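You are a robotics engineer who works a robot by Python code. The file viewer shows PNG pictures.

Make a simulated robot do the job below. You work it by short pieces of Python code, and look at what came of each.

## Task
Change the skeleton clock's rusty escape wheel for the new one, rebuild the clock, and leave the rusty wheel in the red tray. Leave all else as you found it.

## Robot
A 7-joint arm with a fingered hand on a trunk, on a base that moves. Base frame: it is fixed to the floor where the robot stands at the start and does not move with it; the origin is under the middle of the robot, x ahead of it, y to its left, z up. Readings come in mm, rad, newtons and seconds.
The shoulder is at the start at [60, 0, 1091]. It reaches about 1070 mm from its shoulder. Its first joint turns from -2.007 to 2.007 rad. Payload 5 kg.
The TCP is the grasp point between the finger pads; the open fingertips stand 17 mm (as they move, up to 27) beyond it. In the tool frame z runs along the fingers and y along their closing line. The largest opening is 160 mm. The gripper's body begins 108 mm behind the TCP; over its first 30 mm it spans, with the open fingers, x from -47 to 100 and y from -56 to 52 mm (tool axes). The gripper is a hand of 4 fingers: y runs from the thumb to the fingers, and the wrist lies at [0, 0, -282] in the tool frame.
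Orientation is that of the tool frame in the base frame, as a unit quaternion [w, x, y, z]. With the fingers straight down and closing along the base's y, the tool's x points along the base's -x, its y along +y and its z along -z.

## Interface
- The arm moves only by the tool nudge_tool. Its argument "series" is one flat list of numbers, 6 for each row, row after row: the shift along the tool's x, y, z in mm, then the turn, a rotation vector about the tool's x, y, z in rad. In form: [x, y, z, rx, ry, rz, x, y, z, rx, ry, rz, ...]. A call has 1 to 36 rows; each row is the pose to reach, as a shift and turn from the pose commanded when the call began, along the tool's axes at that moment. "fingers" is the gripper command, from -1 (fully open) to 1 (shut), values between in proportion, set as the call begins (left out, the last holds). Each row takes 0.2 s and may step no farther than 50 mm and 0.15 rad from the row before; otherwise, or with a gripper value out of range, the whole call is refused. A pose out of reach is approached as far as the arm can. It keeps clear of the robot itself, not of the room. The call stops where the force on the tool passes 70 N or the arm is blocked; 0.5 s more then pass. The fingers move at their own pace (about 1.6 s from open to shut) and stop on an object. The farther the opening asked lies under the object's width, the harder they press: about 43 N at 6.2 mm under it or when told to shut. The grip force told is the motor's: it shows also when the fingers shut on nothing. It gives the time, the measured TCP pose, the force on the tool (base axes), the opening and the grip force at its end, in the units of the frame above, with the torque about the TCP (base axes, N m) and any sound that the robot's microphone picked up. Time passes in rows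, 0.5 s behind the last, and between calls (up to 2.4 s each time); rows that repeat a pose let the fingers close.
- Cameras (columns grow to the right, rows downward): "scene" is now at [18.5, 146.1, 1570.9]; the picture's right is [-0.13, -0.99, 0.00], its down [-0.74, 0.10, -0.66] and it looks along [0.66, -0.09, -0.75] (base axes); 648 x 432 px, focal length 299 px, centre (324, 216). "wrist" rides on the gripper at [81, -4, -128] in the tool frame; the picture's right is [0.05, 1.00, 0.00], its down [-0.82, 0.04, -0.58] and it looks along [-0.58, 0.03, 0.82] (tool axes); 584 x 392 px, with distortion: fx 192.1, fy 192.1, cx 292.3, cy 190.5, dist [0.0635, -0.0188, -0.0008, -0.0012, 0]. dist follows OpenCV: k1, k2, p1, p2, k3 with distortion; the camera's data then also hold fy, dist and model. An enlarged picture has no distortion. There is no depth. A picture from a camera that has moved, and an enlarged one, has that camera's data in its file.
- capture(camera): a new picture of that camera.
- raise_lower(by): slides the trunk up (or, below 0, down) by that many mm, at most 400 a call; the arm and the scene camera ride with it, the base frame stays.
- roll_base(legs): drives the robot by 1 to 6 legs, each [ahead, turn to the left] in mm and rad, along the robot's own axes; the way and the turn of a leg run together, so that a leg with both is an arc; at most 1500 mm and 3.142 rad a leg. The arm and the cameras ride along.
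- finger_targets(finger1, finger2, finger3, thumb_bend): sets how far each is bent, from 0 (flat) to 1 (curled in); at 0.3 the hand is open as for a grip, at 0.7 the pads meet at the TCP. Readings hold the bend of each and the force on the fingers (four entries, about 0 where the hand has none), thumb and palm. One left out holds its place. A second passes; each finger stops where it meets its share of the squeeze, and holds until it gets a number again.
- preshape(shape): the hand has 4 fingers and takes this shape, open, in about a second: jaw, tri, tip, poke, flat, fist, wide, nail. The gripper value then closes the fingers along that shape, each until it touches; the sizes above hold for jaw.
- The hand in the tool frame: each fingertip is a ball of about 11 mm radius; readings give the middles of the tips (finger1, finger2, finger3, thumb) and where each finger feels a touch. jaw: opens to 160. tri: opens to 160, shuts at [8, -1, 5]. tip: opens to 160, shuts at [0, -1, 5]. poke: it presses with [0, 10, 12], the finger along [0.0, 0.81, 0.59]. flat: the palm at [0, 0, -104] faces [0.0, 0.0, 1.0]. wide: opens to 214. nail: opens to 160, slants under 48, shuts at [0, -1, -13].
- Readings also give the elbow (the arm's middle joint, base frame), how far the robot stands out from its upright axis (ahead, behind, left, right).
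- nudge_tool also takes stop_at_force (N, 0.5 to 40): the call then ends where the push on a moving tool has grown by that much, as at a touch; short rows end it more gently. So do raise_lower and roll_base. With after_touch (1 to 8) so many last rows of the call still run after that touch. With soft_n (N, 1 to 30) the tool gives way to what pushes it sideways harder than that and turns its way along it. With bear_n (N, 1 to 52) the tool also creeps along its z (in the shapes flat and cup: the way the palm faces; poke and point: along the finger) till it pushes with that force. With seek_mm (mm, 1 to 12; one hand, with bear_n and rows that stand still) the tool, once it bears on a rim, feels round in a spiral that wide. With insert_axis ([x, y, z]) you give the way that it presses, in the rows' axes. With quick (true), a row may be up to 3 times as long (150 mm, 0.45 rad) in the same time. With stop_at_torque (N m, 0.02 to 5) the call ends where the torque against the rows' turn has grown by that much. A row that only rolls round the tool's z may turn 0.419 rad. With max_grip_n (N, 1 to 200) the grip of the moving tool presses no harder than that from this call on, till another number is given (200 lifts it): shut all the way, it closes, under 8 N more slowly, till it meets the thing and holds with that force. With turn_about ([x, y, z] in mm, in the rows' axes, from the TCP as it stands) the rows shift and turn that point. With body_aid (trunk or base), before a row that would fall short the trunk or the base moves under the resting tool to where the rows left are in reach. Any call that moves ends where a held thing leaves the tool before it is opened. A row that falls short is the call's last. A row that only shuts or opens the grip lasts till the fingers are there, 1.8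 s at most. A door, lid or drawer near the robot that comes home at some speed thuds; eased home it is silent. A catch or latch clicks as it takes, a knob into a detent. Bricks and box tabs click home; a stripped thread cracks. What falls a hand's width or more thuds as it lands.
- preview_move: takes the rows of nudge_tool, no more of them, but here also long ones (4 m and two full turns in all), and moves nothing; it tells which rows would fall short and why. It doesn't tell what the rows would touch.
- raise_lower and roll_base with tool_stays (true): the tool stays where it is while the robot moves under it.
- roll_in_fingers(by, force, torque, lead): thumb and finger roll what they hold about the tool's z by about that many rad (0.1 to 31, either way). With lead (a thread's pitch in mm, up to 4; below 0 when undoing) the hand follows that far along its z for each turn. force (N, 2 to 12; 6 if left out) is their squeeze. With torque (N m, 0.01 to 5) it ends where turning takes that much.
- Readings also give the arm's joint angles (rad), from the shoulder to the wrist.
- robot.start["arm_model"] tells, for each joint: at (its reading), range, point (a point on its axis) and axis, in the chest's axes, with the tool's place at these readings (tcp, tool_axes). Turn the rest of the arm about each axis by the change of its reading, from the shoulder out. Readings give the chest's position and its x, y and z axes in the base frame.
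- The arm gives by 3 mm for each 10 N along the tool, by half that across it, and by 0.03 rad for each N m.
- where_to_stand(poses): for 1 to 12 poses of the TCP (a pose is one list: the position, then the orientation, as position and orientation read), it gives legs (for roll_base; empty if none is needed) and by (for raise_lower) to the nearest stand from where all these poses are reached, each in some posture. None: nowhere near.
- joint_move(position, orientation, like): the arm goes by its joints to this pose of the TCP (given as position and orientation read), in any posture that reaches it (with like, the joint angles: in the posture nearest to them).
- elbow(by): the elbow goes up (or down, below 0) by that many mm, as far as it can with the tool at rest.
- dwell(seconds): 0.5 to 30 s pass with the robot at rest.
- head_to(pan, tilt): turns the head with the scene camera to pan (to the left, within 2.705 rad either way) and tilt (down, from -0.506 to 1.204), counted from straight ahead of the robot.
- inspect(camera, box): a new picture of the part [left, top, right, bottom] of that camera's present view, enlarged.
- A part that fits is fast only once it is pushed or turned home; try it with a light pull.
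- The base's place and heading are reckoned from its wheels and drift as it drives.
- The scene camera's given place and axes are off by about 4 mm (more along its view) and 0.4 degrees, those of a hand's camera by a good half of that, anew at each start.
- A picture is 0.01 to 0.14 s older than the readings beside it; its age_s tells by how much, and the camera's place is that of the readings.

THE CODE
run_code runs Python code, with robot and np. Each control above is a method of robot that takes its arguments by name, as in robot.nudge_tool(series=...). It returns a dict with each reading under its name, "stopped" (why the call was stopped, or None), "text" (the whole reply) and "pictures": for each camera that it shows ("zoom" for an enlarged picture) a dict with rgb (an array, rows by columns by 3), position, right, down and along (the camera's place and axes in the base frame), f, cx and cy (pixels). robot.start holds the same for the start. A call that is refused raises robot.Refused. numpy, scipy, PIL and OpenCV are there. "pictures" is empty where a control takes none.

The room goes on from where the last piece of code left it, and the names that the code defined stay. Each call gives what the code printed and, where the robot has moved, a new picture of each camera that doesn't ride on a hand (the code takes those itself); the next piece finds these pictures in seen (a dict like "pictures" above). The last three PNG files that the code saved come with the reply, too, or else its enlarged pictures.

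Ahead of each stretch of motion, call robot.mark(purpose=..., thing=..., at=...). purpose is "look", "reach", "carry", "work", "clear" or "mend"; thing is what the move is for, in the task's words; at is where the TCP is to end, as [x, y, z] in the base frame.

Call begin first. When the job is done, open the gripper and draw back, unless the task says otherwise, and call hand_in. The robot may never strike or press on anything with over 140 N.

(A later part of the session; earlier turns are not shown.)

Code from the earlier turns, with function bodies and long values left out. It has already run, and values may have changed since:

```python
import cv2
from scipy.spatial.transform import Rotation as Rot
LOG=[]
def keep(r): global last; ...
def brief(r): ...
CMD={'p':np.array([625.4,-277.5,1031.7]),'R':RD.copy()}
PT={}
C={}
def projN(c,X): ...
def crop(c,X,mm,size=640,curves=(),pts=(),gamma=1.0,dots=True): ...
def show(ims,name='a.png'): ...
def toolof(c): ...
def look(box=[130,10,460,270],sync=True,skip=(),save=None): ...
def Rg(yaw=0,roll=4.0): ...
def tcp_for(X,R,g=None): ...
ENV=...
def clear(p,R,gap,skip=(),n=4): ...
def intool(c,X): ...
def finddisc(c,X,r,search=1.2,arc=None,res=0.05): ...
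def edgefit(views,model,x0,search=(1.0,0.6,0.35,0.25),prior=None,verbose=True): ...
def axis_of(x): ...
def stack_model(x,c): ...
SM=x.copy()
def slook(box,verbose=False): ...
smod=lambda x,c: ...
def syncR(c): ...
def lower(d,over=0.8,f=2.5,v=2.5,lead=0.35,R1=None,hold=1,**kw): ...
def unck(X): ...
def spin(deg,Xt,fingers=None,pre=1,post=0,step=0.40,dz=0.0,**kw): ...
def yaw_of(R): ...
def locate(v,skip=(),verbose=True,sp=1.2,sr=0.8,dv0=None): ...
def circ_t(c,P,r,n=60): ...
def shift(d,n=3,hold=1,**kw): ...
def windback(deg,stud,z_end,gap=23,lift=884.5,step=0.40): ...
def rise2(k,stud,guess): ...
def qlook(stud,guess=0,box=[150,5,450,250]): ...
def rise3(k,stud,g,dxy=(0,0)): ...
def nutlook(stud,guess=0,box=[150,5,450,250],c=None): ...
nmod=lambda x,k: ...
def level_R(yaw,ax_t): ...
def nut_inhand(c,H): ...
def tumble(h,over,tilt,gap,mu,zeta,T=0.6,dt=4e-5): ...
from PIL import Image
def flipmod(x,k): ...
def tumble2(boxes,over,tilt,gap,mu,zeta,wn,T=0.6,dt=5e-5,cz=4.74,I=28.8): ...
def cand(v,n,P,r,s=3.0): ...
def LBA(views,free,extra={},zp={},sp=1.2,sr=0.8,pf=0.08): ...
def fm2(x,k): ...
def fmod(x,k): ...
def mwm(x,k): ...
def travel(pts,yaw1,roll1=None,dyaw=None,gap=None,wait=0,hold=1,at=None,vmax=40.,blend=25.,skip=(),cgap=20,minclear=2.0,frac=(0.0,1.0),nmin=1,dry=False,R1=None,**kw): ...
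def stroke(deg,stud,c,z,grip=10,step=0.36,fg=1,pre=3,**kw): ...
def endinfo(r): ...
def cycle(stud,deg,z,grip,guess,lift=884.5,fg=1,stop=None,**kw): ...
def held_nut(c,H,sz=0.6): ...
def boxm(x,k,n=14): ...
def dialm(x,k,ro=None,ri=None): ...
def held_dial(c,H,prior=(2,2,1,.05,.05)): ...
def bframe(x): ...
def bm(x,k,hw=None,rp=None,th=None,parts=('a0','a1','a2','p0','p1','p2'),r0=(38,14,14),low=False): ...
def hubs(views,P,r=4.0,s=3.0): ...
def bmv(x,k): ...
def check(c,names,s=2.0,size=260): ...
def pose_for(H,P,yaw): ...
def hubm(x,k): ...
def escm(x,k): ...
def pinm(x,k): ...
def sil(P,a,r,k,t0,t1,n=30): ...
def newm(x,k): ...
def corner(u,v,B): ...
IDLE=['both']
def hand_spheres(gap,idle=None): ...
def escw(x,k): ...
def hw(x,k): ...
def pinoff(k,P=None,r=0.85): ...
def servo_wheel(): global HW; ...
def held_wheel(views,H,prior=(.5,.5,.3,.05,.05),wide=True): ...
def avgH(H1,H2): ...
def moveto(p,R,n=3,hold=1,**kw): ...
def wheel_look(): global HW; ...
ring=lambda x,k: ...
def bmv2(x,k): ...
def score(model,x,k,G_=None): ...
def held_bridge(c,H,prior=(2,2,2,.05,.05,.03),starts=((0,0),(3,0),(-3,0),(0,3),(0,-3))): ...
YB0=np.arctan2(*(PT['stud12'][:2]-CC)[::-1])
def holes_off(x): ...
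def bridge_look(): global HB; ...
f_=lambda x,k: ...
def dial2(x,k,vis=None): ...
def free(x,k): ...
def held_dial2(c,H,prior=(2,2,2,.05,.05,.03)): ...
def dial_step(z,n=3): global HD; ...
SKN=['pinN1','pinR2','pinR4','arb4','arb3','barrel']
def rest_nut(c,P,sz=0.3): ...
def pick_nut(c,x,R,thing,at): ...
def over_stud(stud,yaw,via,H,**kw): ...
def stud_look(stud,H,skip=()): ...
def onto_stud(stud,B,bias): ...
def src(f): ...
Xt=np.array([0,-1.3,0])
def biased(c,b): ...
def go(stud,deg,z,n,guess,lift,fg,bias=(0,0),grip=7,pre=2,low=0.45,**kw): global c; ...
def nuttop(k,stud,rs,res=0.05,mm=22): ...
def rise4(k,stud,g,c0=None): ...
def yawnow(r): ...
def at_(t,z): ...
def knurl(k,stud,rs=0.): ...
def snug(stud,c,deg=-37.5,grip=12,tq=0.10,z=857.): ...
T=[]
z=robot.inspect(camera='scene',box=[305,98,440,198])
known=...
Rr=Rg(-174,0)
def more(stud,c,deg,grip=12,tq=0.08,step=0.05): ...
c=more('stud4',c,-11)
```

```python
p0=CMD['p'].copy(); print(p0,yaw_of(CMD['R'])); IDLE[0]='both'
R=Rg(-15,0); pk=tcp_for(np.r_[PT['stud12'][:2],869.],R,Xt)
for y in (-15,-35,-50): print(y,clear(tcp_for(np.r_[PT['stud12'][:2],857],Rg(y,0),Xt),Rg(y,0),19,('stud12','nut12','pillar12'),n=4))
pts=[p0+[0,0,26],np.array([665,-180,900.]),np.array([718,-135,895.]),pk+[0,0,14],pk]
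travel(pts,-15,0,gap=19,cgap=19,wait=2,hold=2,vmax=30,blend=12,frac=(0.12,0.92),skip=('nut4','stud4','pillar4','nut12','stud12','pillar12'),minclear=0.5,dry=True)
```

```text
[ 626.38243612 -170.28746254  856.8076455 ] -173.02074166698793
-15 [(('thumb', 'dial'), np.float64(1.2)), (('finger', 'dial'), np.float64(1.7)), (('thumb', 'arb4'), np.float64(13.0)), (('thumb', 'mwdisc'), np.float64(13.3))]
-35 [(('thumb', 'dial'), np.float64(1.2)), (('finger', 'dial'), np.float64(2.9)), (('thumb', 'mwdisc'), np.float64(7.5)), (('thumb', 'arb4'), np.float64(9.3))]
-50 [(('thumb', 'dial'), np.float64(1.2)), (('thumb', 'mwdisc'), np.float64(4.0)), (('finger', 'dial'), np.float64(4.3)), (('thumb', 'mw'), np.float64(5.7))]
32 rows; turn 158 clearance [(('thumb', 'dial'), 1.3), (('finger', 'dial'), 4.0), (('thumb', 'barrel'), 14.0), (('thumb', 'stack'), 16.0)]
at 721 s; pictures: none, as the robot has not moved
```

```python
robot.mark(purpose='reach',thing='nut',at=[float(pk[0]),float(pk[1]),857.])
travel(pts,-15,0,gap=19,cgap=19,wait=2,hold=2,vmax=30,blend=12,frac=(0.12,0.92),skip=('nut4','stud4','pillar4','nut12','stud12','pillar12'),minclear=0.5)
c,X_,rs,im=nutlook('stud12',0,box=[70,0,500,290]); syncR(c); print(rise4(c,'stud12',0)[0].round(2),knurl(c,'stud12')); show([im,crop(c,np.r_[PT['stud12'][:2],866],70,360,gamma=0.8)])
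```

```text
32 rows; turn 158 clearance [(('thumb', 'dial'), 1.3), (('finger', 'dial'), 4.0), (('thumb', 'barrel'), 14.0), (('thumb', 'stack'), 16.0)]
stopped: None | t=728.2 position=[715.6, -116.6, 871.3] orientation=[0.001, 0.134, 0.991, -0.004] force=[-0.3, 0.3, 0.4] wrist_torque=[0.0, 0.0, 0.0] finger_gap=19.0 grasp_force=0.0 finger forces=[0.0, 0.0, 0.1, 0.0, 0.1, 0.1] fingertips=[[29.9, 124.6, -15.1], [-0.9, 19.8, -12.0], [-29.3, 124.7, -14.9], [-0.4, -22.2, -14.5]]
   > mean force: [-0.23, 0.05, 0.42]
   > joints allow a turn about the tool's z of: [6.283, -1.92]
view 200 dv [-0.76 -0.19 -0.37  1.35 -1.36  0.32] {'sA_BR': 0.4, 'sB_FL': 0.5, 'sB_FR': 1.4, 'pinR2': 0.3, 'pinR3': 0.8, 'minpeg': 1.1, 'hourpeg': 1.1, 'stud4': 0.5, 'stud12': 0.1, 'arb3': 1.8, 'barrel': 2.7, 'mwpin': 0.7}
tool [ 716.05 -114.89  869.65] cmd [ 715.09 -114.35  869.  ] rot err mrad [-7.4 -1.3 -6.4]
  yaw -15.4 stud in tool [ 1.06 -0.99  4.01] off [0.01 0.01] RISE 0.04 force [-0.23, 0.05, 0.42] ff [0.0, 0.0, 0.1, 0.0, 0.1, 0.1] j7 -1.189 None []
[ 7.1475e+02 -1.1561e+02 -4.3000e-01  1.5500e+00  2.8500e+00] (10.5, 0.22)
at 728 s; pictures: scene, a.png
```

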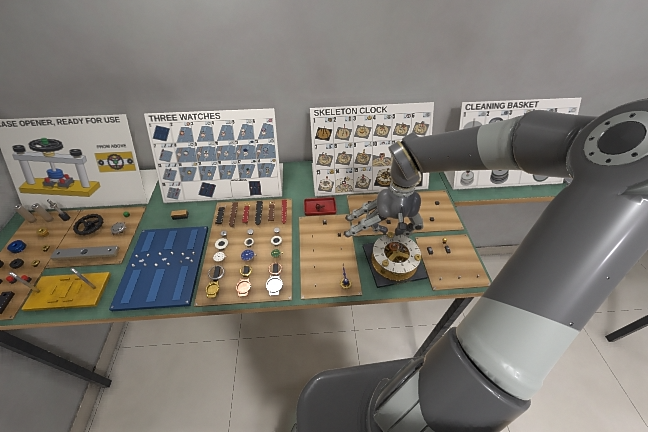

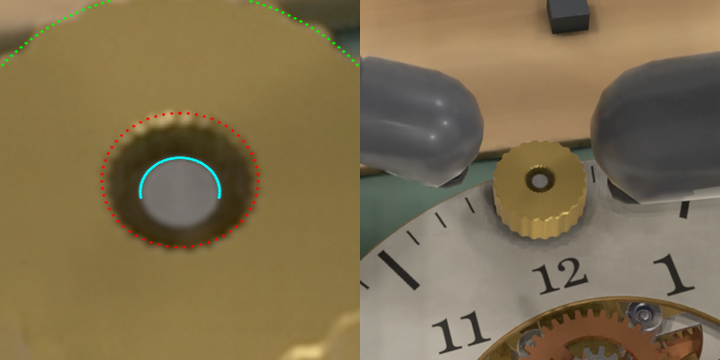

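```python
robot.mark(purpose='work',thing='nut',at=[float(PT['stud12'][0]),float(PT['stud12'][1]),857.])
c=snug('stud12',c,deg=-36,tq=0.07,z=857.3)
```

```text
stopped: None | t=729.4 position=[714.5, -114.0, 857.7] orientation=[0.0, 0.134, 0.991, -0.003] force=[0.4, -0.4, -0.5] wrist_torque=[-0.01, -0.01, 0.0] finger_gap=19.0 grasp_force=0.1 finger forces=[0.0, 0.0, 0.1, 0.1, 0.1, 0.1] fingertips=[[29.9, 124.6, -15.1], [-0.9, 19.8, -12.0], [-29.3, 124.7, -14.9], [-0.4, -22.2, -14.5]]
   > joints allow a turn about the tool's z of: [6.283, -1.92]
stopped: None | t=732.4 position=[715.3, -115.5, 860.4] orientation=[-0.001, 0.432, 0.902, -0.001] force=[0.4, 0.3, 3.7] wrist_torque=[-0.03, 0.0, 0.12] finger_gap=11.1 grasp_force=12.4 finger forces=[0.1, 9.8, 0.0, 0.0, 9.5, 0.0] fingertips=[[29.6, 95.6, 4.7], [-0.2, 15.2, -12.8], [-30.1, 95.4, 5.4], [-0.2, -17.2, -14.3]]
   > touch: [-, [-0.2, 7.8, -7.2], -, [-0.1, -9.5, -8.3]]
   > joints allow a turn about the tool's z of: [5.934, -2.443]
hand turned -35.8
view 201 dv [-0.2  -0.04  0.2   1.2  -0.09  0.28] {'sA_BL': 1.3, 'sA_FL': 0.4, 'sB_FL': 0.6, 'pinN1': 0.5, 'pinN2': 0.3, 'pinR2': 0.2, 'stud4': 0.6, 'stud8': 1.1, 'stud12': 0.5, 'arb3': 1.8, 'mwpin': 1.6, 'arbtip': 2.5}
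tool [ 715.32 -114.5   857.81] cmd [ 715.1  -114.36  857.29] rot err mrad [ 6.7  1.6 -0.1]
  yaw -51.2 stud in tool [-0.52 -1.09 -7.83] off [0.05 0.03] RISE -0.11 force [0.4, 0.3, 3.7] ff [0.1, 9.8, 0.0, 0.0, 9.5, 0.0] j7 -0.595 None []
knurl before (10.5, 0.22) after (10.6, 0.184)
at 732 s; pictures: scene, a.png
```

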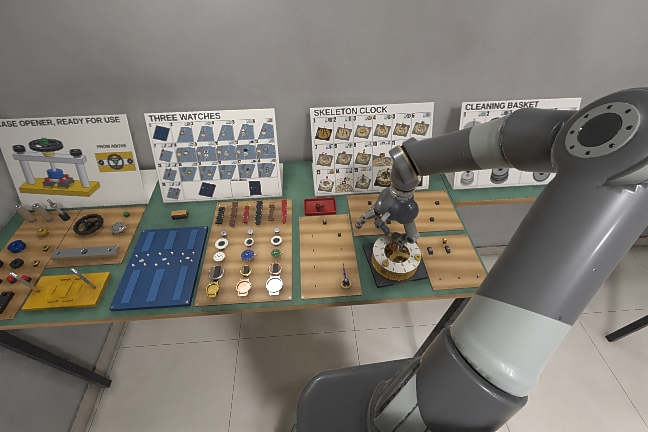

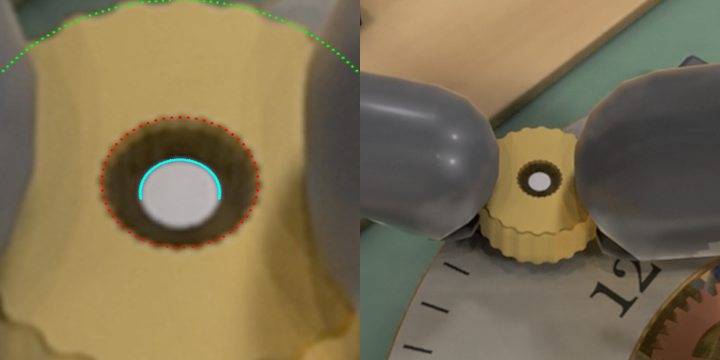

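```python
p0=CMD['p'].copy(); print(p0,yaw_of(CMD['R']))
R=Rg(4,0); pk=tcp_for(np.r_[PT['stud8'][:2],869.],R,Xt)
for y in (4,-20,-50): print(y,clear(tcp_for(np.r_[PT['stud8'][:2],857],Rg(y,0),Xt),Rg(y,0),19,('stud8','nut8','pillar8','dial'),n=3))
pts=[p0+[0,0,26],np.array([690,-70,892.]),np.array([635,-62,890.]),pk+[0,0,12],pk]
travel(pts,4,0,gap=19,cgap=19,wait=2,hold=2,vmax=26,blend=12,frac=(0.15,0.9),skip=('nut8','stud8','pillar8','nut12','stud12','pillar12','dial'),dry=True)
```

```text
[ 715.27704758 -114.53232589  856.704451  ] -51.15033020547029
4 [(('thumb', 'barrel'), np.float64(14.1)), (('idle', 'parked'), np.float64(14.4)), (('idle', 'blade'), np.float64(14.6))]
-20 [(('idle', 'blade'), np.float64(13.7)), (('idle', 'parked'), np.float64(13.7)), (('thumb', 'barrel'), np.float64(19.0))]
-50 [(('idle', 'base'), np.float64(27.5)), (('thumb', 'barrel'), np.float64(28.5)), (('idle', 'blade'), np.float64(29.6))]
15 rows; turn 55 clearance [(('thumb', 'mwdisc'), 4.3), (('thumb', 'mw'), 5.3), (('thumb', 'arb4'), 8.8), (('thumb', 'stack'), 12.7)]
at 732 s; pictures: none, as the robot has not moved
```

```python
robot.mark(purpose='reach',thing='nut',at=[float(pk[0]),float(pk[1]),857.])
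travel(pts,4,0,gap=19,cgap=19,wait=2,hold=2,vmax=26,blend=12,frac=(0.15,0.9),skip=('nut8','stud8','pillar8','nut12','stud12','pillar12','dial'))
c,X_,rs,im=nutlook('stud8',0,box=[70,0,500,290]); syncR(c); print(rise4(c,'stud8',0)[0].round(2),knurl(c,'stud8')); show([im,crop(c,np.r_[PT['stud8'][:2],866],70,360,gamma=0.8)])
for v,s in ((197,'stud4'),(198,'stud4'),(199,'stud4'),(200,'stud12'),(201,'stud12')): print(v,s,rise4(C[v],s,0)[0].round(2))
```

```text
15 rows; turn 55 clearance [(('thumb', 'mwdisc'), 4.3), (('thumb', 'mw'), 5.3), (('thumb', 'arb4'), 8.8), (('thumb', 'stack'), 12.7)]
stopped: None | t=736.1 position=[619.7, -73.4, 871.8] orientation=[0.003, -0.035, 0.999, -0.003] force=[0.5, -0.1, -0.1] wrist_torque=[0.0, -0.01, 0.0] finger_gap=18.6 grasp_force=0.0 finger forces=[0.0, 0.1, 0.0, 0.0, 0.0, 0.1] fingertips=[[29.6, 124.3, -14.7], [0.5, 18.6, -12.0], [-29.3, 124.0, -14.7], [0.0, -23.2, -13.8]]
   > mean force: [-0.01, 0.09, -0.54]
   > joints allow a turn about the tool's z of: [4.887, -1.745]
view 202 dv [ 1.27 -0.77 -0.02  0.82 -0.91 -0.69] {'sA_FL': 0.2, 'sB_FL': 0.5, 'sC_FR': 1.6, 'pinN1': 0.5, 'pinR2': 0.4, 'minpeg': 1.4, 'hourpeg': 0.6, 'stud4': 1.3, 'stud8': 0.3, 'stud12': 1.3, 'arbtip': 0.7}
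tool [620.45 -71.92 869.35] cmd [620.16 -73.06 869.  ] rot err mrad [-7.4 -5.7  0.2]
  yaw 4.0 stud in tool [ 0.37 -2.36  3.72] off [0.01 0.03] RISE -0.08 force [-0.01, 0.09, -0.54] ff [0.0, 0.1, 0.0, 0.0, 0.0, 0.1] j7 -1.351 None []
[ 6.2023e+02 -7.4330e+01 -4.6000e-01  1.5700e+00  2.8900e+00] (14.3, 0.183)
197 stud4 [ 6.2680e+02 -1.6927e+02 -3.0000e-02  1.5500e+00  3.0600e+00]
198 stud4 [ 6.2688e+02 -1.6922e+02 -1.2000e-01  1.5600e+00  3.0500e+00]
199 stud4 [ 6.2675e+02 -1.6922e+02 -1.5000e-01  1.5600e+00  3.0500e+00]
200 stud12 [ 7.1475e+02 -1.1561e+02 -4.3000e-01  1.5500e+00  2.8500e+00]
201 stud12 [ 7.1478e+02 -1.1555e+02 -8.0000e-02  1.5700e+00  3.0700e+00]
at 736 s; pictures: scene, a.png
```

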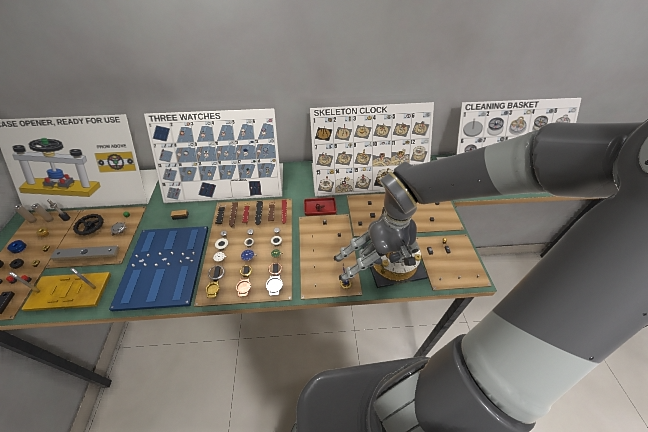

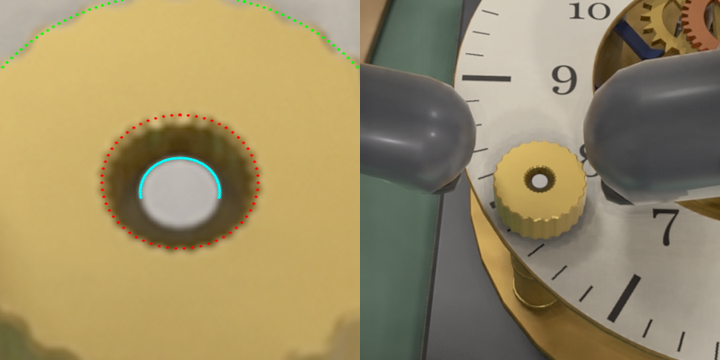

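```python
robot.mark(purpose='work',thing='nut',at=[float(PT['stud8'][0]),float(PT['stud8'][1]),857.])
c=snug('stud8',c,deg=-49,tq=0.07,z=857.3); print(rise4(c,'stud8',0)[0].round(2))
```

```text
stopped: None | t=737.3 position=[620.3, -74.9, 859.1] orientation=[0.003, -0.035, 0.999, -0.003] force=[0.2, -0.5, 0.3] wrist_torque=[0.02, 0.02, 0.0] finger_gap=18.6 grasp_force=0.1 finger forces=[0.0, 0.0, 0.0, 0.0, 0.0, 0.1] fingertips=[[29.6, 124.3, -14.7], [0.5, 18.6, -12.0], [-29.3, 124.0, -14.7], [0.0, -23.2, -13.8]]
   > joints allow a turn about the tool's z of: [6.283, -1.745]
stopped: None | t=740.9 position=[621.6, -75.7, 859.9] orientation=[0.002, 0.384, 0.923, -0.002] force=[-0.4, 0.4, 2.7] wrist_torque=[0.0, 0.03, 0.03] finger_gap=10.5 grasp_force=12.2 finger forces=[0.1, 10.4, 0.0, 0.0, 11.0, 0.1] fingertips=[[30.0, 94.9, 5.4], [0.8, 15.1, -11.2], [-29.3, 95.1, 3.5], [-0.3, -18.2, -14.1]]
   > touch: [-, [0.5, 7.1, -8.1], -, [0.8, -9.7, -8.0]]
   > joints allow a turn about the tool's z of: [6.109, -2.618]
hand turned -49.2
view 203 dv [-0.06  0.58  0.36 -0.11  0.03  0.85] {'sA_FL': 0.7, 'sA_FR': 1.0, 'sC_FR': 0.7, 'pinR3': 0.3, 'stud4': 0.3, 'stud8': 0.1, 'stud12': 0.4, 'arb3': 1.3, 'barrel': 1.9, 'arbtip': 0.5}
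tool [621.45 -74.03 857.81] cmd [620.16 -73.06 857.29] rot err mrad [ 3.9  2.9 -0.4]
  yaw -45.2 stud in tool [ 0.56 -1.09 -7.84] off [ 0.01 -0.01] RISE -0.11 force [-0.4, 0.4, 2.7] ff [0.1, 10.4, 0.0, 0.0, 11.0, 0.1] j7 -0.562 None []
knurl before (14.3, 0.183) after (1.8, 0.14)
[ 6.2026e+02 -7.4370e+01 -1.2000e-01  1.5500e+00  3.0600e+00]
at 741 s; pictures: scene, a.png
```

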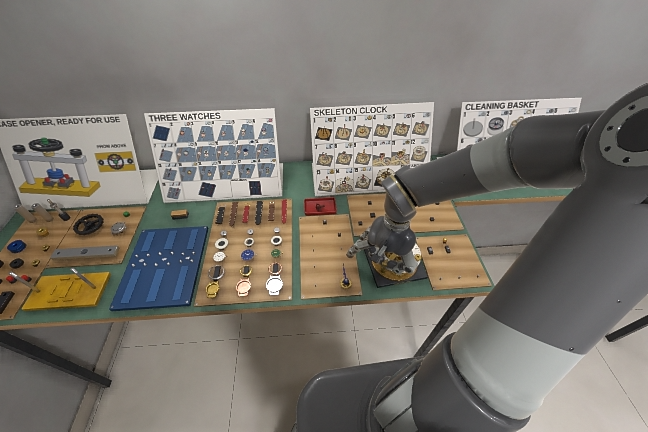

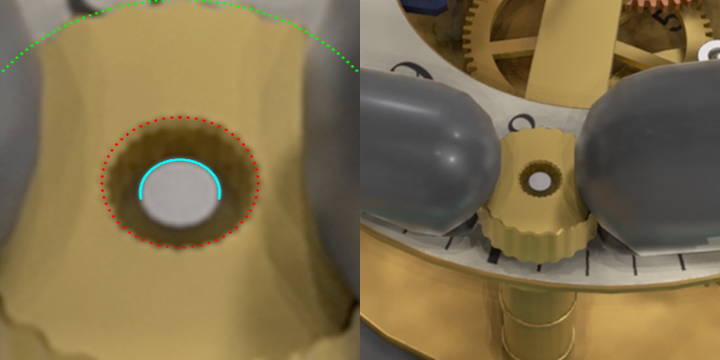

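```python
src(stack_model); print(SM)
for i,l in enumerate(LOG[:19]): print(i,l.get('t'),l.get('position'),l.get('force'),l.get('grasp_force'),l.get('finger_gap'),l.get('shape'),round(yawnow(l)),l['stopped'] and l['stopped'][:30],[s for s in l['text'].split('\n') if s.startswith('touch')])
for v in range(0,19):
    if v in C: print(v,toolof(C[v])[0].round(1),end=' | ')
k=slook([325,250,370,298]); show([crop(k,[615,37,820],110,700,gamma=0.8)])
```

```text
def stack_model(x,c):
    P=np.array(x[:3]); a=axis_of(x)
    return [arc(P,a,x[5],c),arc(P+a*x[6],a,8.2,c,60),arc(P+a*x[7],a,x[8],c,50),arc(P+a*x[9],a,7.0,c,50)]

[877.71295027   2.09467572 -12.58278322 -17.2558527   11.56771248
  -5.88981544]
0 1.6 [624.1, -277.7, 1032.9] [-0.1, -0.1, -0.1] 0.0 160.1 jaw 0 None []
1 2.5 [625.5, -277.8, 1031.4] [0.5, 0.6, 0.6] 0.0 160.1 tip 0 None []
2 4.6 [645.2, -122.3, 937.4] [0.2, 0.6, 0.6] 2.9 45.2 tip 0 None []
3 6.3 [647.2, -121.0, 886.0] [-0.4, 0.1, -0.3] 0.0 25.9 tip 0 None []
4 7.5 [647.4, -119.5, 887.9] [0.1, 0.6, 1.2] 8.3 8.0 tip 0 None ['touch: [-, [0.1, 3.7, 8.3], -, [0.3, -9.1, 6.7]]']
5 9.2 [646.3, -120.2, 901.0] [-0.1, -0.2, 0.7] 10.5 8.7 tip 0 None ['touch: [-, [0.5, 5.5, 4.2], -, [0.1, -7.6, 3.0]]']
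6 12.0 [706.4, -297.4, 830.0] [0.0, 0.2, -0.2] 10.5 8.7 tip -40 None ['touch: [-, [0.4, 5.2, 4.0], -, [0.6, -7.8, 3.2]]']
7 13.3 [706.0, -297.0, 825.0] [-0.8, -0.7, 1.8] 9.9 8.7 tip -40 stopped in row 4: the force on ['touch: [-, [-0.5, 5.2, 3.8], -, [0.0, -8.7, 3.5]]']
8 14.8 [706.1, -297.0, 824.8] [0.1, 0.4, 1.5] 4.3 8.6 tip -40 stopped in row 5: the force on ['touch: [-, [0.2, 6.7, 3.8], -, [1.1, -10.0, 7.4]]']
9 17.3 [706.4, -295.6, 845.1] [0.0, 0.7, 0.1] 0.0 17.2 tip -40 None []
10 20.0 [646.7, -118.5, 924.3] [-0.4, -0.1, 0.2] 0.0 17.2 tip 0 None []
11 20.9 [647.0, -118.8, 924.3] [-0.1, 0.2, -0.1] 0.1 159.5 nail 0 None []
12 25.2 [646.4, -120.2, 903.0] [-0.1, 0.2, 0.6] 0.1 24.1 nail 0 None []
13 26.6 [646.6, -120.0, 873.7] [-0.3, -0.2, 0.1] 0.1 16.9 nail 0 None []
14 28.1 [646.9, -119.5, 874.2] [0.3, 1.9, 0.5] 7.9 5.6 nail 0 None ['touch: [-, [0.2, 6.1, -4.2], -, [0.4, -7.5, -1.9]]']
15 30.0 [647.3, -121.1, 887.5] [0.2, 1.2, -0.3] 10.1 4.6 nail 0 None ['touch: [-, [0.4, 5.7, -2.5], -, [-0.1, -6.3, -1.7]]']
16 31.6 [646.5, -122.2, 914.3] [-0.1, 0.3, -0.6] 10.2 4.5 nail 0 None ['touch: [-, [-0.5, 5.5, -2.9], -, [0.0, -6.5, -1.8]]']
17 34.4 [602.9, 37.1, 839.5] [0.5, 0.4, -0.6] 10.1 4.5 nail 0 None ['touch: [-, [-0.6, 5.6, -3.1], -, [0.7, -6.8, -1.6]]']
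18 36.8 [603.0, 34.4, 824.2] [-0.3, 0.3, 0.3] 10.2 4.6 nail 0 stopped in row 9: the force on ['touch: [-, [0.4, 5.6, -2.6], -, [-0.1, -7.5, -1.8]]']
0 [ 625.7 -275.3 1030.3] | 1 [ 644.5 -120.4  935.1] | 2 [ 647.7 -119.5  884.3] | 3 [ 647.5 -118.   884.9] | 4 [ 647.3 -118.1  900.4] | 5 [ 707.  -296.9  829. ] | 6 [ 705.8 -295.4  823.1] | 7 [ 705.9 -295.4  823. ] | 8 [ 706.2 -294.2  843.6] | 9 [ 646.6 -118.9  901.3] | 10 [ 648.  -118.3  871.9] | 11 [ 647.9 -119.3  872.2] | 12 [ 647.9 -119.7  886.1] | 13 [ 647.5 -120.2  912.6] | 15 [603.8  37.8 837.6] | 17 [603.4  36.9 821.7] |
at 741 s; pictures: a.png
```

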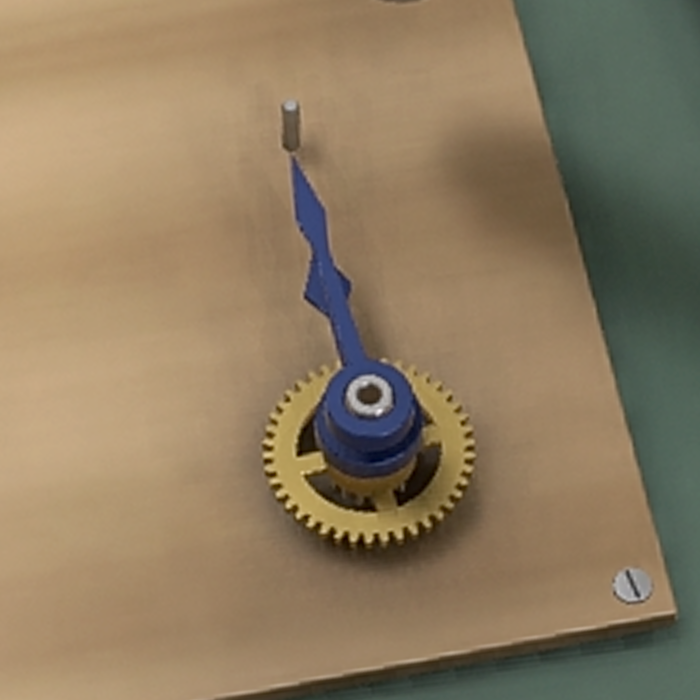

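```python
p0=CMD['p'].copy(); print(p0,yaw_of(CMD['R'])); IDLE[0]='both'
R=Rg(0,2); PS=np.r_[PT['pinR4'][:2],827.0]; GS=np.array([0,-1.1,-5.5]); pk=tcp_for(PS,R,GS); print(pk,clear(pk,R,17,('parked','blade','pinR4')))
pts=[p0+[0,0,20],np.array([606,10,872.]),pk+[0,0,30],pk+[0,0,9]]
travel(pts,0,2,gap=18,cgap=18,wait=2,hold=2,vmax=26,blend=14,frac=(0.15,0.85),skip=('nut8','stud8','pillar8','parked','blade','pinR4'),minclear=0.5,dry=True)
```

```text
[621.44461876 -74.01855606 856.99817964] -45.199026168144336
[602.79190754  38.45035935 821.5417399 ] [(('idle', 'watches'), np.float64(12.7)), (('idle', 'pinL4'), np.float64(13.8)), (('thumb', 'nut8'), np.float64(17.0)), (('thumb', 'dial'), np.float64(19.9))]
14 rows; turn 45 clearance [(('thumb', 'dial'), 2.6), (('finger', 'dial'), 3.1), (('idle', 'pinL4'), 17.1), (('idle', 'watches'), 20.2)]
at 741 s; pictures: none, as the robot has not moved
```

```python
robot.mark(purpose='reach',thing='hands with hour wheel and cannon pinion',at=[float(v) for v in pk])
travel(pts,0,2,gap=18,cgap=18,wait=2,hold=2,vmax=26,blend=14,frac=(0.15,0.85),skip=('nut8','stud8','pillar8','parked','blade','pinR4'),minclear=0.5)
c=look([70,0,500,290],skip=SKN); syncR(c)
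X,_=finddisc(c,PS,2.09,3.0,res=0.06); print(X)
x=edgefit([c],smod,np.r_[X,0,0],search=(0.9,0.6,0.35,0.25),prior=(1,1,0.4,.03,.03)); print('in tool',intool(c,x[:3]).round(2))
show([crop(c,x[:3]-[0,0,8],56,800,smod(x,c),gamma=0.8),crop(c,x[:3]+[20,0,-5],90,800,gamma=0.8)])
```

```text
14 rows; turn 45 clearance [(('thumb', 'dial'), 2.6), (('finger', 'dial'), 3.1), (('idle', 'pinL4'), 17.1), (('idle', 'watches'), 20.2)]
stopped: None | t=744.4 position=[602.9, 36.9, 832.7] orientation=[-0.002, 0.0, 1.0, 0.017] force=[0.0, 0.2, 0.4] wrist_torque=[-0.01, 0.01, 0.03] finger_gap=17.9 grasp_force=0.1 finger forces=[0.0, 0.0, 0.0, 0.1, 0.0, 0.0] fingertips=[[30.6, 123.5, -15.8], [0.3, 19.4, -12.4], [-29.6, 123.0, -12.8], [-0.5, -22.4, -14.5]]
   > mean force: [0.12, -0.06, -0.38]
   > joints allow a turn about the tool's z of: [6.283, -2.094]
view 205 dv [-0.68  0.72  0.01  0.92 -0.25 -0.3 ] {'sC_FL': 0.5, 'sC_FR': 0.7, 'pinR3': 0.2, 'pinL2': 0.5, 'pinL4': 0.7, 'stud8': 0.5}
tool [602.82  38.48 830.54] cmd [602.79  38.45 830.54] rot err mrad [-2.4  2.5 -1.7]
[602.69506197  37.20528518 827.        ]
edgefit [ 6.02941e+02  3.72250e+01  8.26560e+02  5.00000e-03 -2.00000e-03] inliers 227 of 245
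in tool [-0.13 -1.38  3.94]
at 744 s; pictures: scene, a.png
```

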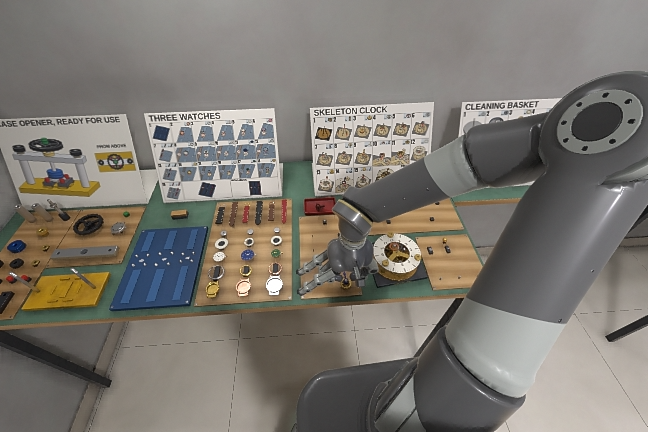

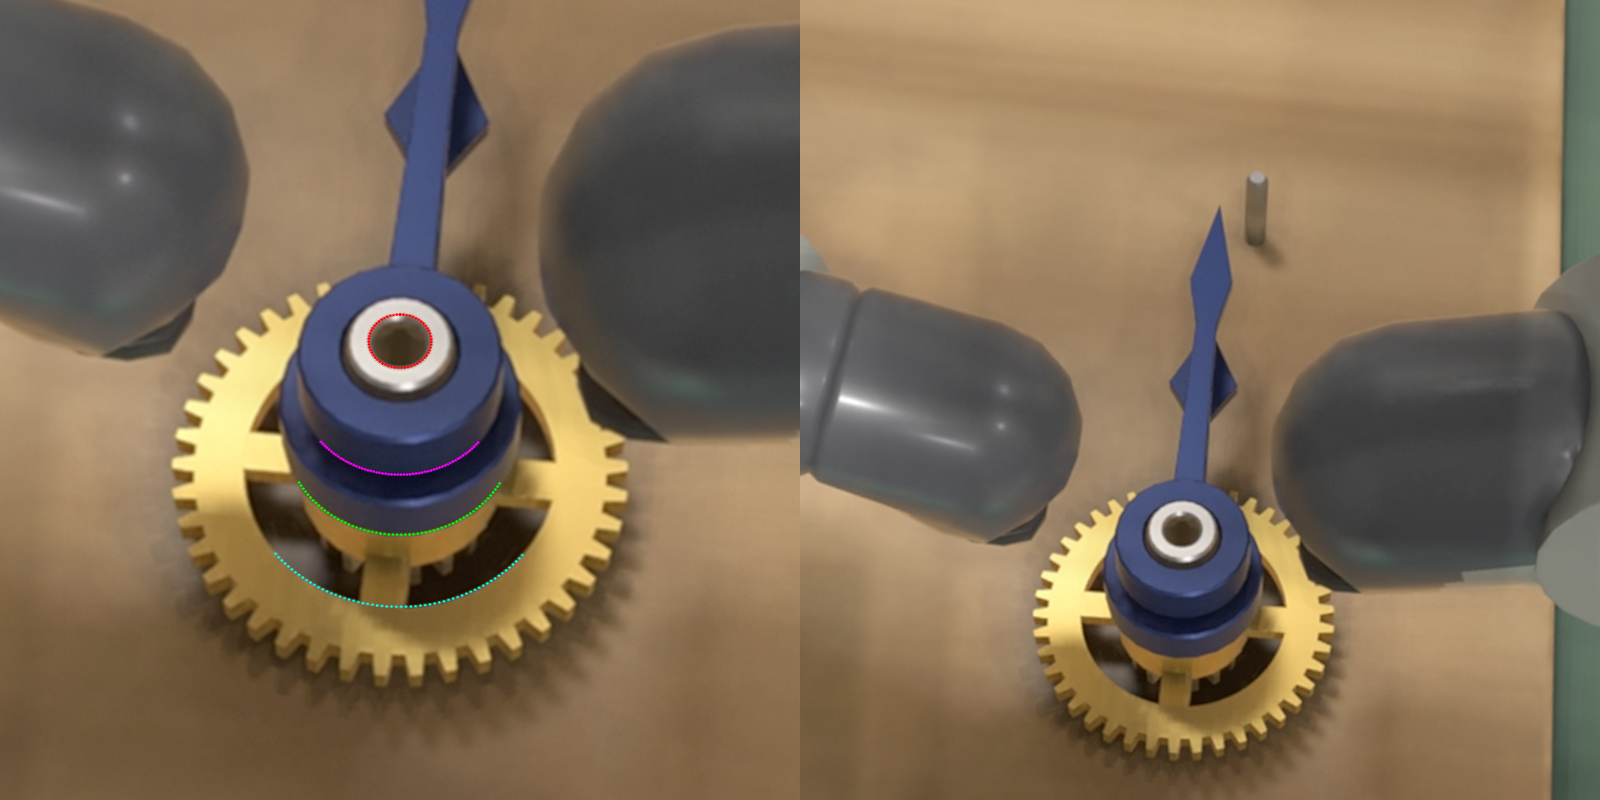

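```python
GS=np.array([0.,-1.2,-5.4]); pk=tcp_for(x[:3],R,GS); lower(pk-CMD['p'],over=0,f=2.5,v=3.5,R1=R,hold=0)
c=look([70,0,500,290],skip=SKN); syncR(c)
X,_=finddisc(c,x[:3],2.09,3.0,res=0.06); x=edgefit([c],smod,np.r_[X,0,0],search=(0.9,0.6,0.35,0.25),prior=(1,1,0.15,.01,.01)); T0=intool(c,x[:3]); print('in tool',T0.round(2))
show([crop(c,x[:3]-[0,0,8],56,800,smod(x,c),gamma=0.8)])
```

```text
stopped: None | t=745.5 position=[602.7, 36.7, 822.8] orientation=[-0.002, 0.0, 1.0, 0.017] force=[0.4, -0.1, -0.8] wrist_torque=[-0.01, 0.0, 0.01] finger_gap=17.9 grasp_force=0.1 finger forces=[0.0, 0.1, 0.0, 0.1, 0.0, 0.0] fingertips=[[30.6, 123.5, -15.8], [0.3, 19.4, -12.4], [-29.6, 123.0, -12.8], [-0.5, -22.4, -14.5]]
   > joints allow a turn about the tool's z of: [6.283, -2.269]
view 206 dv [ 0.4   0.62  0.51  1.05 -0.53 -0.41] {'sC_FL': 0.5, 'sC_FR': 0.8, 'pinR3': 0.3, 'pinL2': 0.6, 'pinL4': 0.8, 'stud8': 0.7}
tool [602.02  38.66 820.8 ] cmd [602.94  38.61 821.21] rot err mrad [-2.2  3.1 -2.3]
edgefit [6.02983e+02 3.72300e+01 8.26531e+02 7.00000e-03 0.00000e+00] inliers 228 of 245
in tool [-0.94 -1.24 -5.78]
at 746 s; pictures: scene, a.png
```

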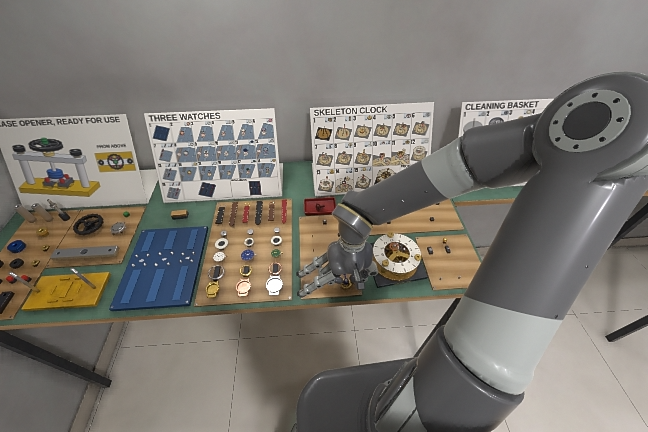

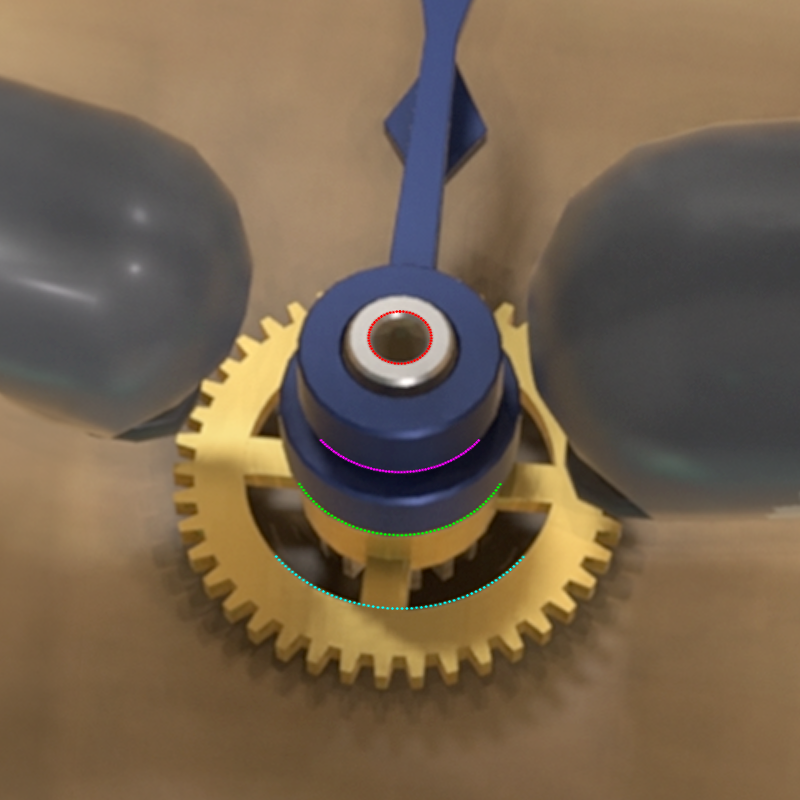

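```python
robot.mark(purpose='carry',thing='hands with hour wheel and cannon pinion',at=[656.7,-118.3,872.2])
d0=CMD['R']@(T0-GS); print(d0.round(2))
rows=[np.r_[CMD['R'].T@(d0+np.array([0,0,z])),0,0,0] for z in (0,0,0,1.5,5,10,16,21,23)]
r=keep(robot.nudge_tool(series=[float(v) for v in np.ravel(rows)],fingers=1,max_grip_n=10)); CMD['p']=CMD['p']+d0+[0,0,23]; brief(r)
def held_stack(c,H,sz=0.4):
    X0=c['tp']+c['tR']@H['top']; X,_=finddisc(c,X0,2.09,2.5,res=0.06); a=c['tR']@H['ax']
    x=edgefit([c],smod,np.r_[X,a[:2]/a[2]],search=(1.2,0.8,0.5,0.3,0.25),prior=(1,1,sz,.1,.1)); ax=axis_of(x)
    H2=dict(top=intool(c,x[:3]),ax=c['tR'].T@ax); H2['bot']=H2['top']-H2['ax']*24.1; B=x[:3]-ax*24.1
    print('top',x[:3].round(2),'in tool',H2['top'].round(2),'tilt',np.degrees(x[3:]).round(1),'bottom',B.round(2)); return x,B,H2
c=look([70,0,500,290],skip=SKN); syncR(c); x,B,HS=held_stack(c,dict(top=GS,ax=c['tR'].T@np.array([0,0,1.])))
show([crop(c,x[:3]-[0,0,8],56,800,smod(x,c),gamma=0.8),crop(c,x[:3]+[20,0,-5],90,800,gamma=0.8)])
```

```text
[ 0.95 -0.05  0.38]
stopped: None | t=748.6 position=[600.7, 36.4, 846.3] orientation=[-0.002, 0.001, 1.0, 0.017] force=[-0.6, -0.8, -0.8] wrist_torque=[0.0, -0.02, -0.01] finger_gap=3.6 grasp_force=10.0 finger forces=[0.1, 8.6, 0.0, 0.0, 8.5, 0.0] fingertips=[[31.0, 94.0, 5.5], [0.2, 12.1, -10.3], [-30.1, 97.3, 4.6], [0.0, -16.2, -14.2]]
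   > touch: [-, [0.2, 4.9, -2.7], -, [1.0, -7.5, -2.4]]
   > joints allow a turn about the tool's z of: [6.283, -2.094]
view 207 dv [ 0.86 -0.59  0.06  0.03  0.04  1.02] {'sA_BL': 0.2, 'sC_FR': 0.3, 'pinR3': 0.3, 'pinL2': 0.8, 'pinL4': 0.5, 'stud8': 0.3, 'stud12': 0.3}
tool [602.72  38.35 844.62] cmd [602.97  38.61 844.17] rot err mrad [-0.1 -0.9 -1.2]
edgefit [ 6.01994e+02  3.66770e+01  8.49793e+02  2.50000e-02 -7.00000e-03] inliers 229 of 245
top [601.99  36.68 849.79] in tool [ 0.73 -1.5  -5.23] tilt [ 1.4 -0.4] bottom [601.39  36.84 825.7 ]
at 749 s; pictures: scene, a.png
```

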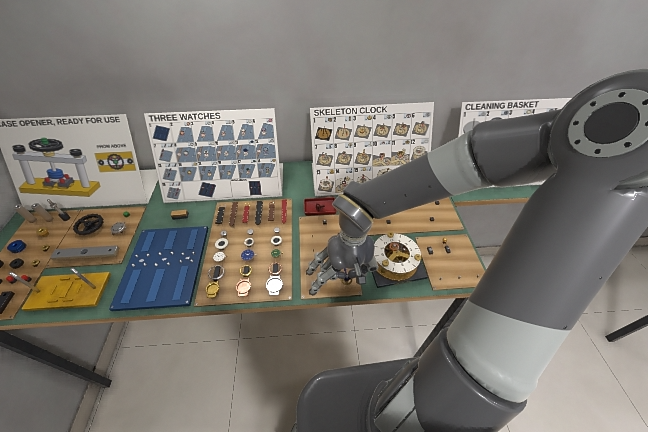

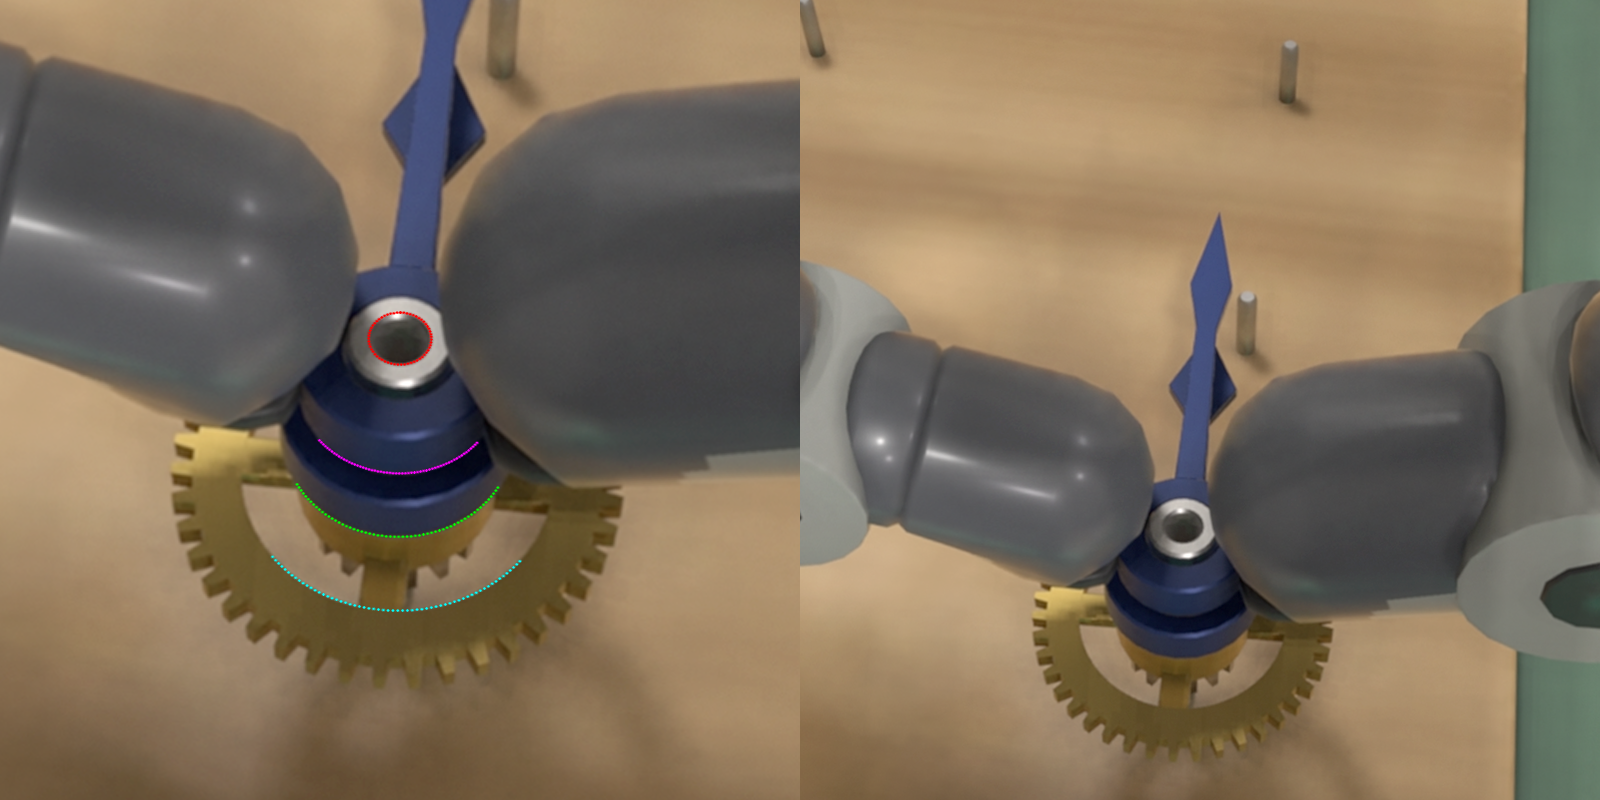

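```python
def blade_dir(c,x,dz=-3.0,rng=(12,54),show_=False):
    ax=axis_of(x); P=np.array(x[:3])+ax*dz; e1=np.array([1.,0,0]); e1-=ax*(e1@ax); e1/=np.linalg.norm(e1); e2=np.cross(ax,e1)
    s=np.arange(0,62,0.1); t=np.arange(-12,12,0.05); G=P+s[:,None,None]*e1+t[None,:,None]*e2
    uv=projN(c,G.reshape(-1,3)).reshape(len(s),len(t),2).astype(np.float32)-.5
    im=cv2.remap(c['rgb'],uv[...,0],uv[...,1],cv2.INTER_CUBIC); f=im.astype(float); m=(f[...,2]-f[...,0])>12
    rows_=[(s[i],t[m[i]].mean(),m[i].sum()*0.05) for i in range(len(s)) if m[i].sum()>4 and s[i]>10]
    A=np.array(rows_); out={}
    for lo in range(10,60,5):
        q=A[(A[:,0]>=lo)&(A[:,0]<lo+5)]
        if len(q): out[lo]=(round(float(np.degrees(np.arctan2(q[:,1].mean(),q[:,0].mean()))),2),round(float(q[:,2].mean()),1))
    return out,im[::-1,::-1]
o,im=blade_dir(c,x); print(o); Image.fromarray(im).save('a.png')
print('12 dir',np.degrees(np.arctan2(*(PT['stud12']-PT['arbtip'])[[1,0]])),YB0,yaw_of(c['tR']))
```

```text
{10: (0.15, 2.8), 15: (-0.43, 3.9), 20: (-0.64, 5.5), 25: (-0.03, 2.4), 30: (0.05, 3.3), 35: (0.08, 4.2), 40: (0.05, 2.4), 45: (0.05, 0.9)}
12 dir 3.7904128481186743 0.06845397304250414 -0.2008761245451983
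at 749 s; pictures: a.png
```

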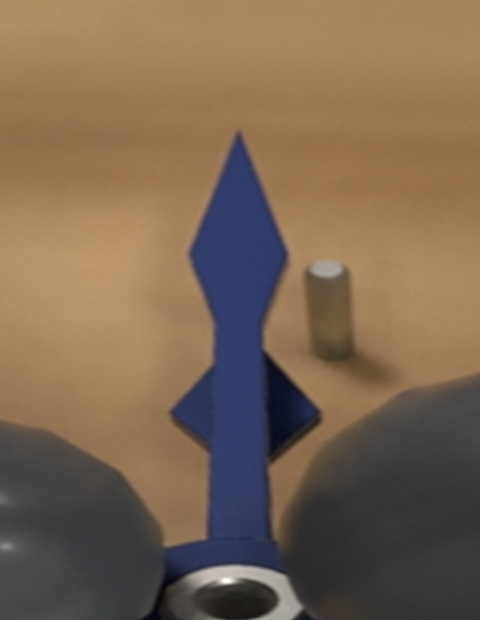

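```python
for k_ in ('parked','blade'): ENV.pop(k_,None)
p0=CMD['p'].copy(); AT=PT['arbtip']
Rr=level_R(3.6,HS['ax']); pk=tcp_for(AT+[0,0,4],Rr,HS['bot']); print(pk,yaw_of(Rr),clear(pk-[0,0,32],Rr,4,('stack',)))
pts=[p0+[3,-4,66],pk+[0,0,14],pk]
travel(pts,3.6,R1=Rr,cgap=5,hold=2,skip=('stack','pinR4'),vmax=28,blend=22)
c=look([70,0,500,290],skip=SKN+['arbtip']); syncR(c); x,B,HS=held_stack(c,HS); print('bottom - arbor',(B-AT).round(2)); print(blade_dir(c,x)[0])
def arbsil(c): return sil(AT,np.array([0,0,1.]),1.5,c,2,28,60)
show([crop(c,B,60,900,smod(x,c)+arbsil(c),gamma=0.8),crop(c,B,60,900,gamma=0.8)])
```

```text
[ 657.422783   -117.77010039  904.38249219] 3.616909682712635 [(('thumb', 'mw'), np.float64(15.4)), (('thumb', 'dial'), np.float64(16.2)), (('finger', 'mw'), np.float64(17.0)), (('finger', 'dial'), np.float64(17.4))]
15 rows; turn 4 clearance [(('idle', 'pinL4'), 27.0), (('thumb', 'nut8'), 30.8), (('idle', 'watches'), 34.1), (('idle', 'pinL3'), 35.3)]
stopped: None | t=751.6 position=[657.5, -119.3, 904.5] orientation=[0.012, -0.031, 0.999, 0.015] force=[-0.9, 0.6, -1.1] wrist_torque=[-0.01, -0.03, 0.01] finger_gap=3.6 grasp_force=9.8 finger forces=[0.0, 8.6, 0.0, 0.0, 8.4, 0.0] fingertips=[[31.0, 94.0, 5.5], [0.2, 12.1, -10.3], [-29.7, 96.0, 3.8], [0.0, -16.2, -14.2]]
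   > mean force: [-0.15, -0.14, -0.64]
   > touch: [-, [0.5, 5.4, -1.5], -, [0.6, -8.1, -2.5]]
   > joints allow a turn about the tool's z of: [5.061, -1.571]
view 208 dv [-0.1   0.3  -0.59  2.8  -0.01  0.62] {'sA_BL': 1.4, 'sA_BR': 0.3, 'sB_FR': 1.1, 'sC_FR': 1.0, 'pinN2': 0.5, 'minpeg': 0.7, 'hourpeg': 0.6, 'stud4': 1.2, 'stud8': 0.3}
tool [ 658.02 -117.68  903.23] cmd [ 657.42 -117.77  904.38] rot err mrad [ 4.1 -3.8  0.6]
edgefit [ 6.57238e+02 -1.19384e+02  9.08544e+02 -2.00000e-03 -4.00000e-03] inliers 215 of 245
top [ 657.24 -119.38  908.54] in tool [ 0.74 -1.49 -5.38] tilt [-0.1 -0.3] bottom [ 657.29 -119.28  884.44]
bottom - arbor [0.61 0.18 2.99]
{10: (4.07, 2.8), 15: (3.62, 3.9), 20: (2.97, 5.3), 25: (3.72, 2.3), 30: (3.88, 3.3), 35: (3.81, 4.2), 40: (3.78, 2.3), 45: (3.8, 0.8)}
at 752 s; pictures: scene, a.png
```

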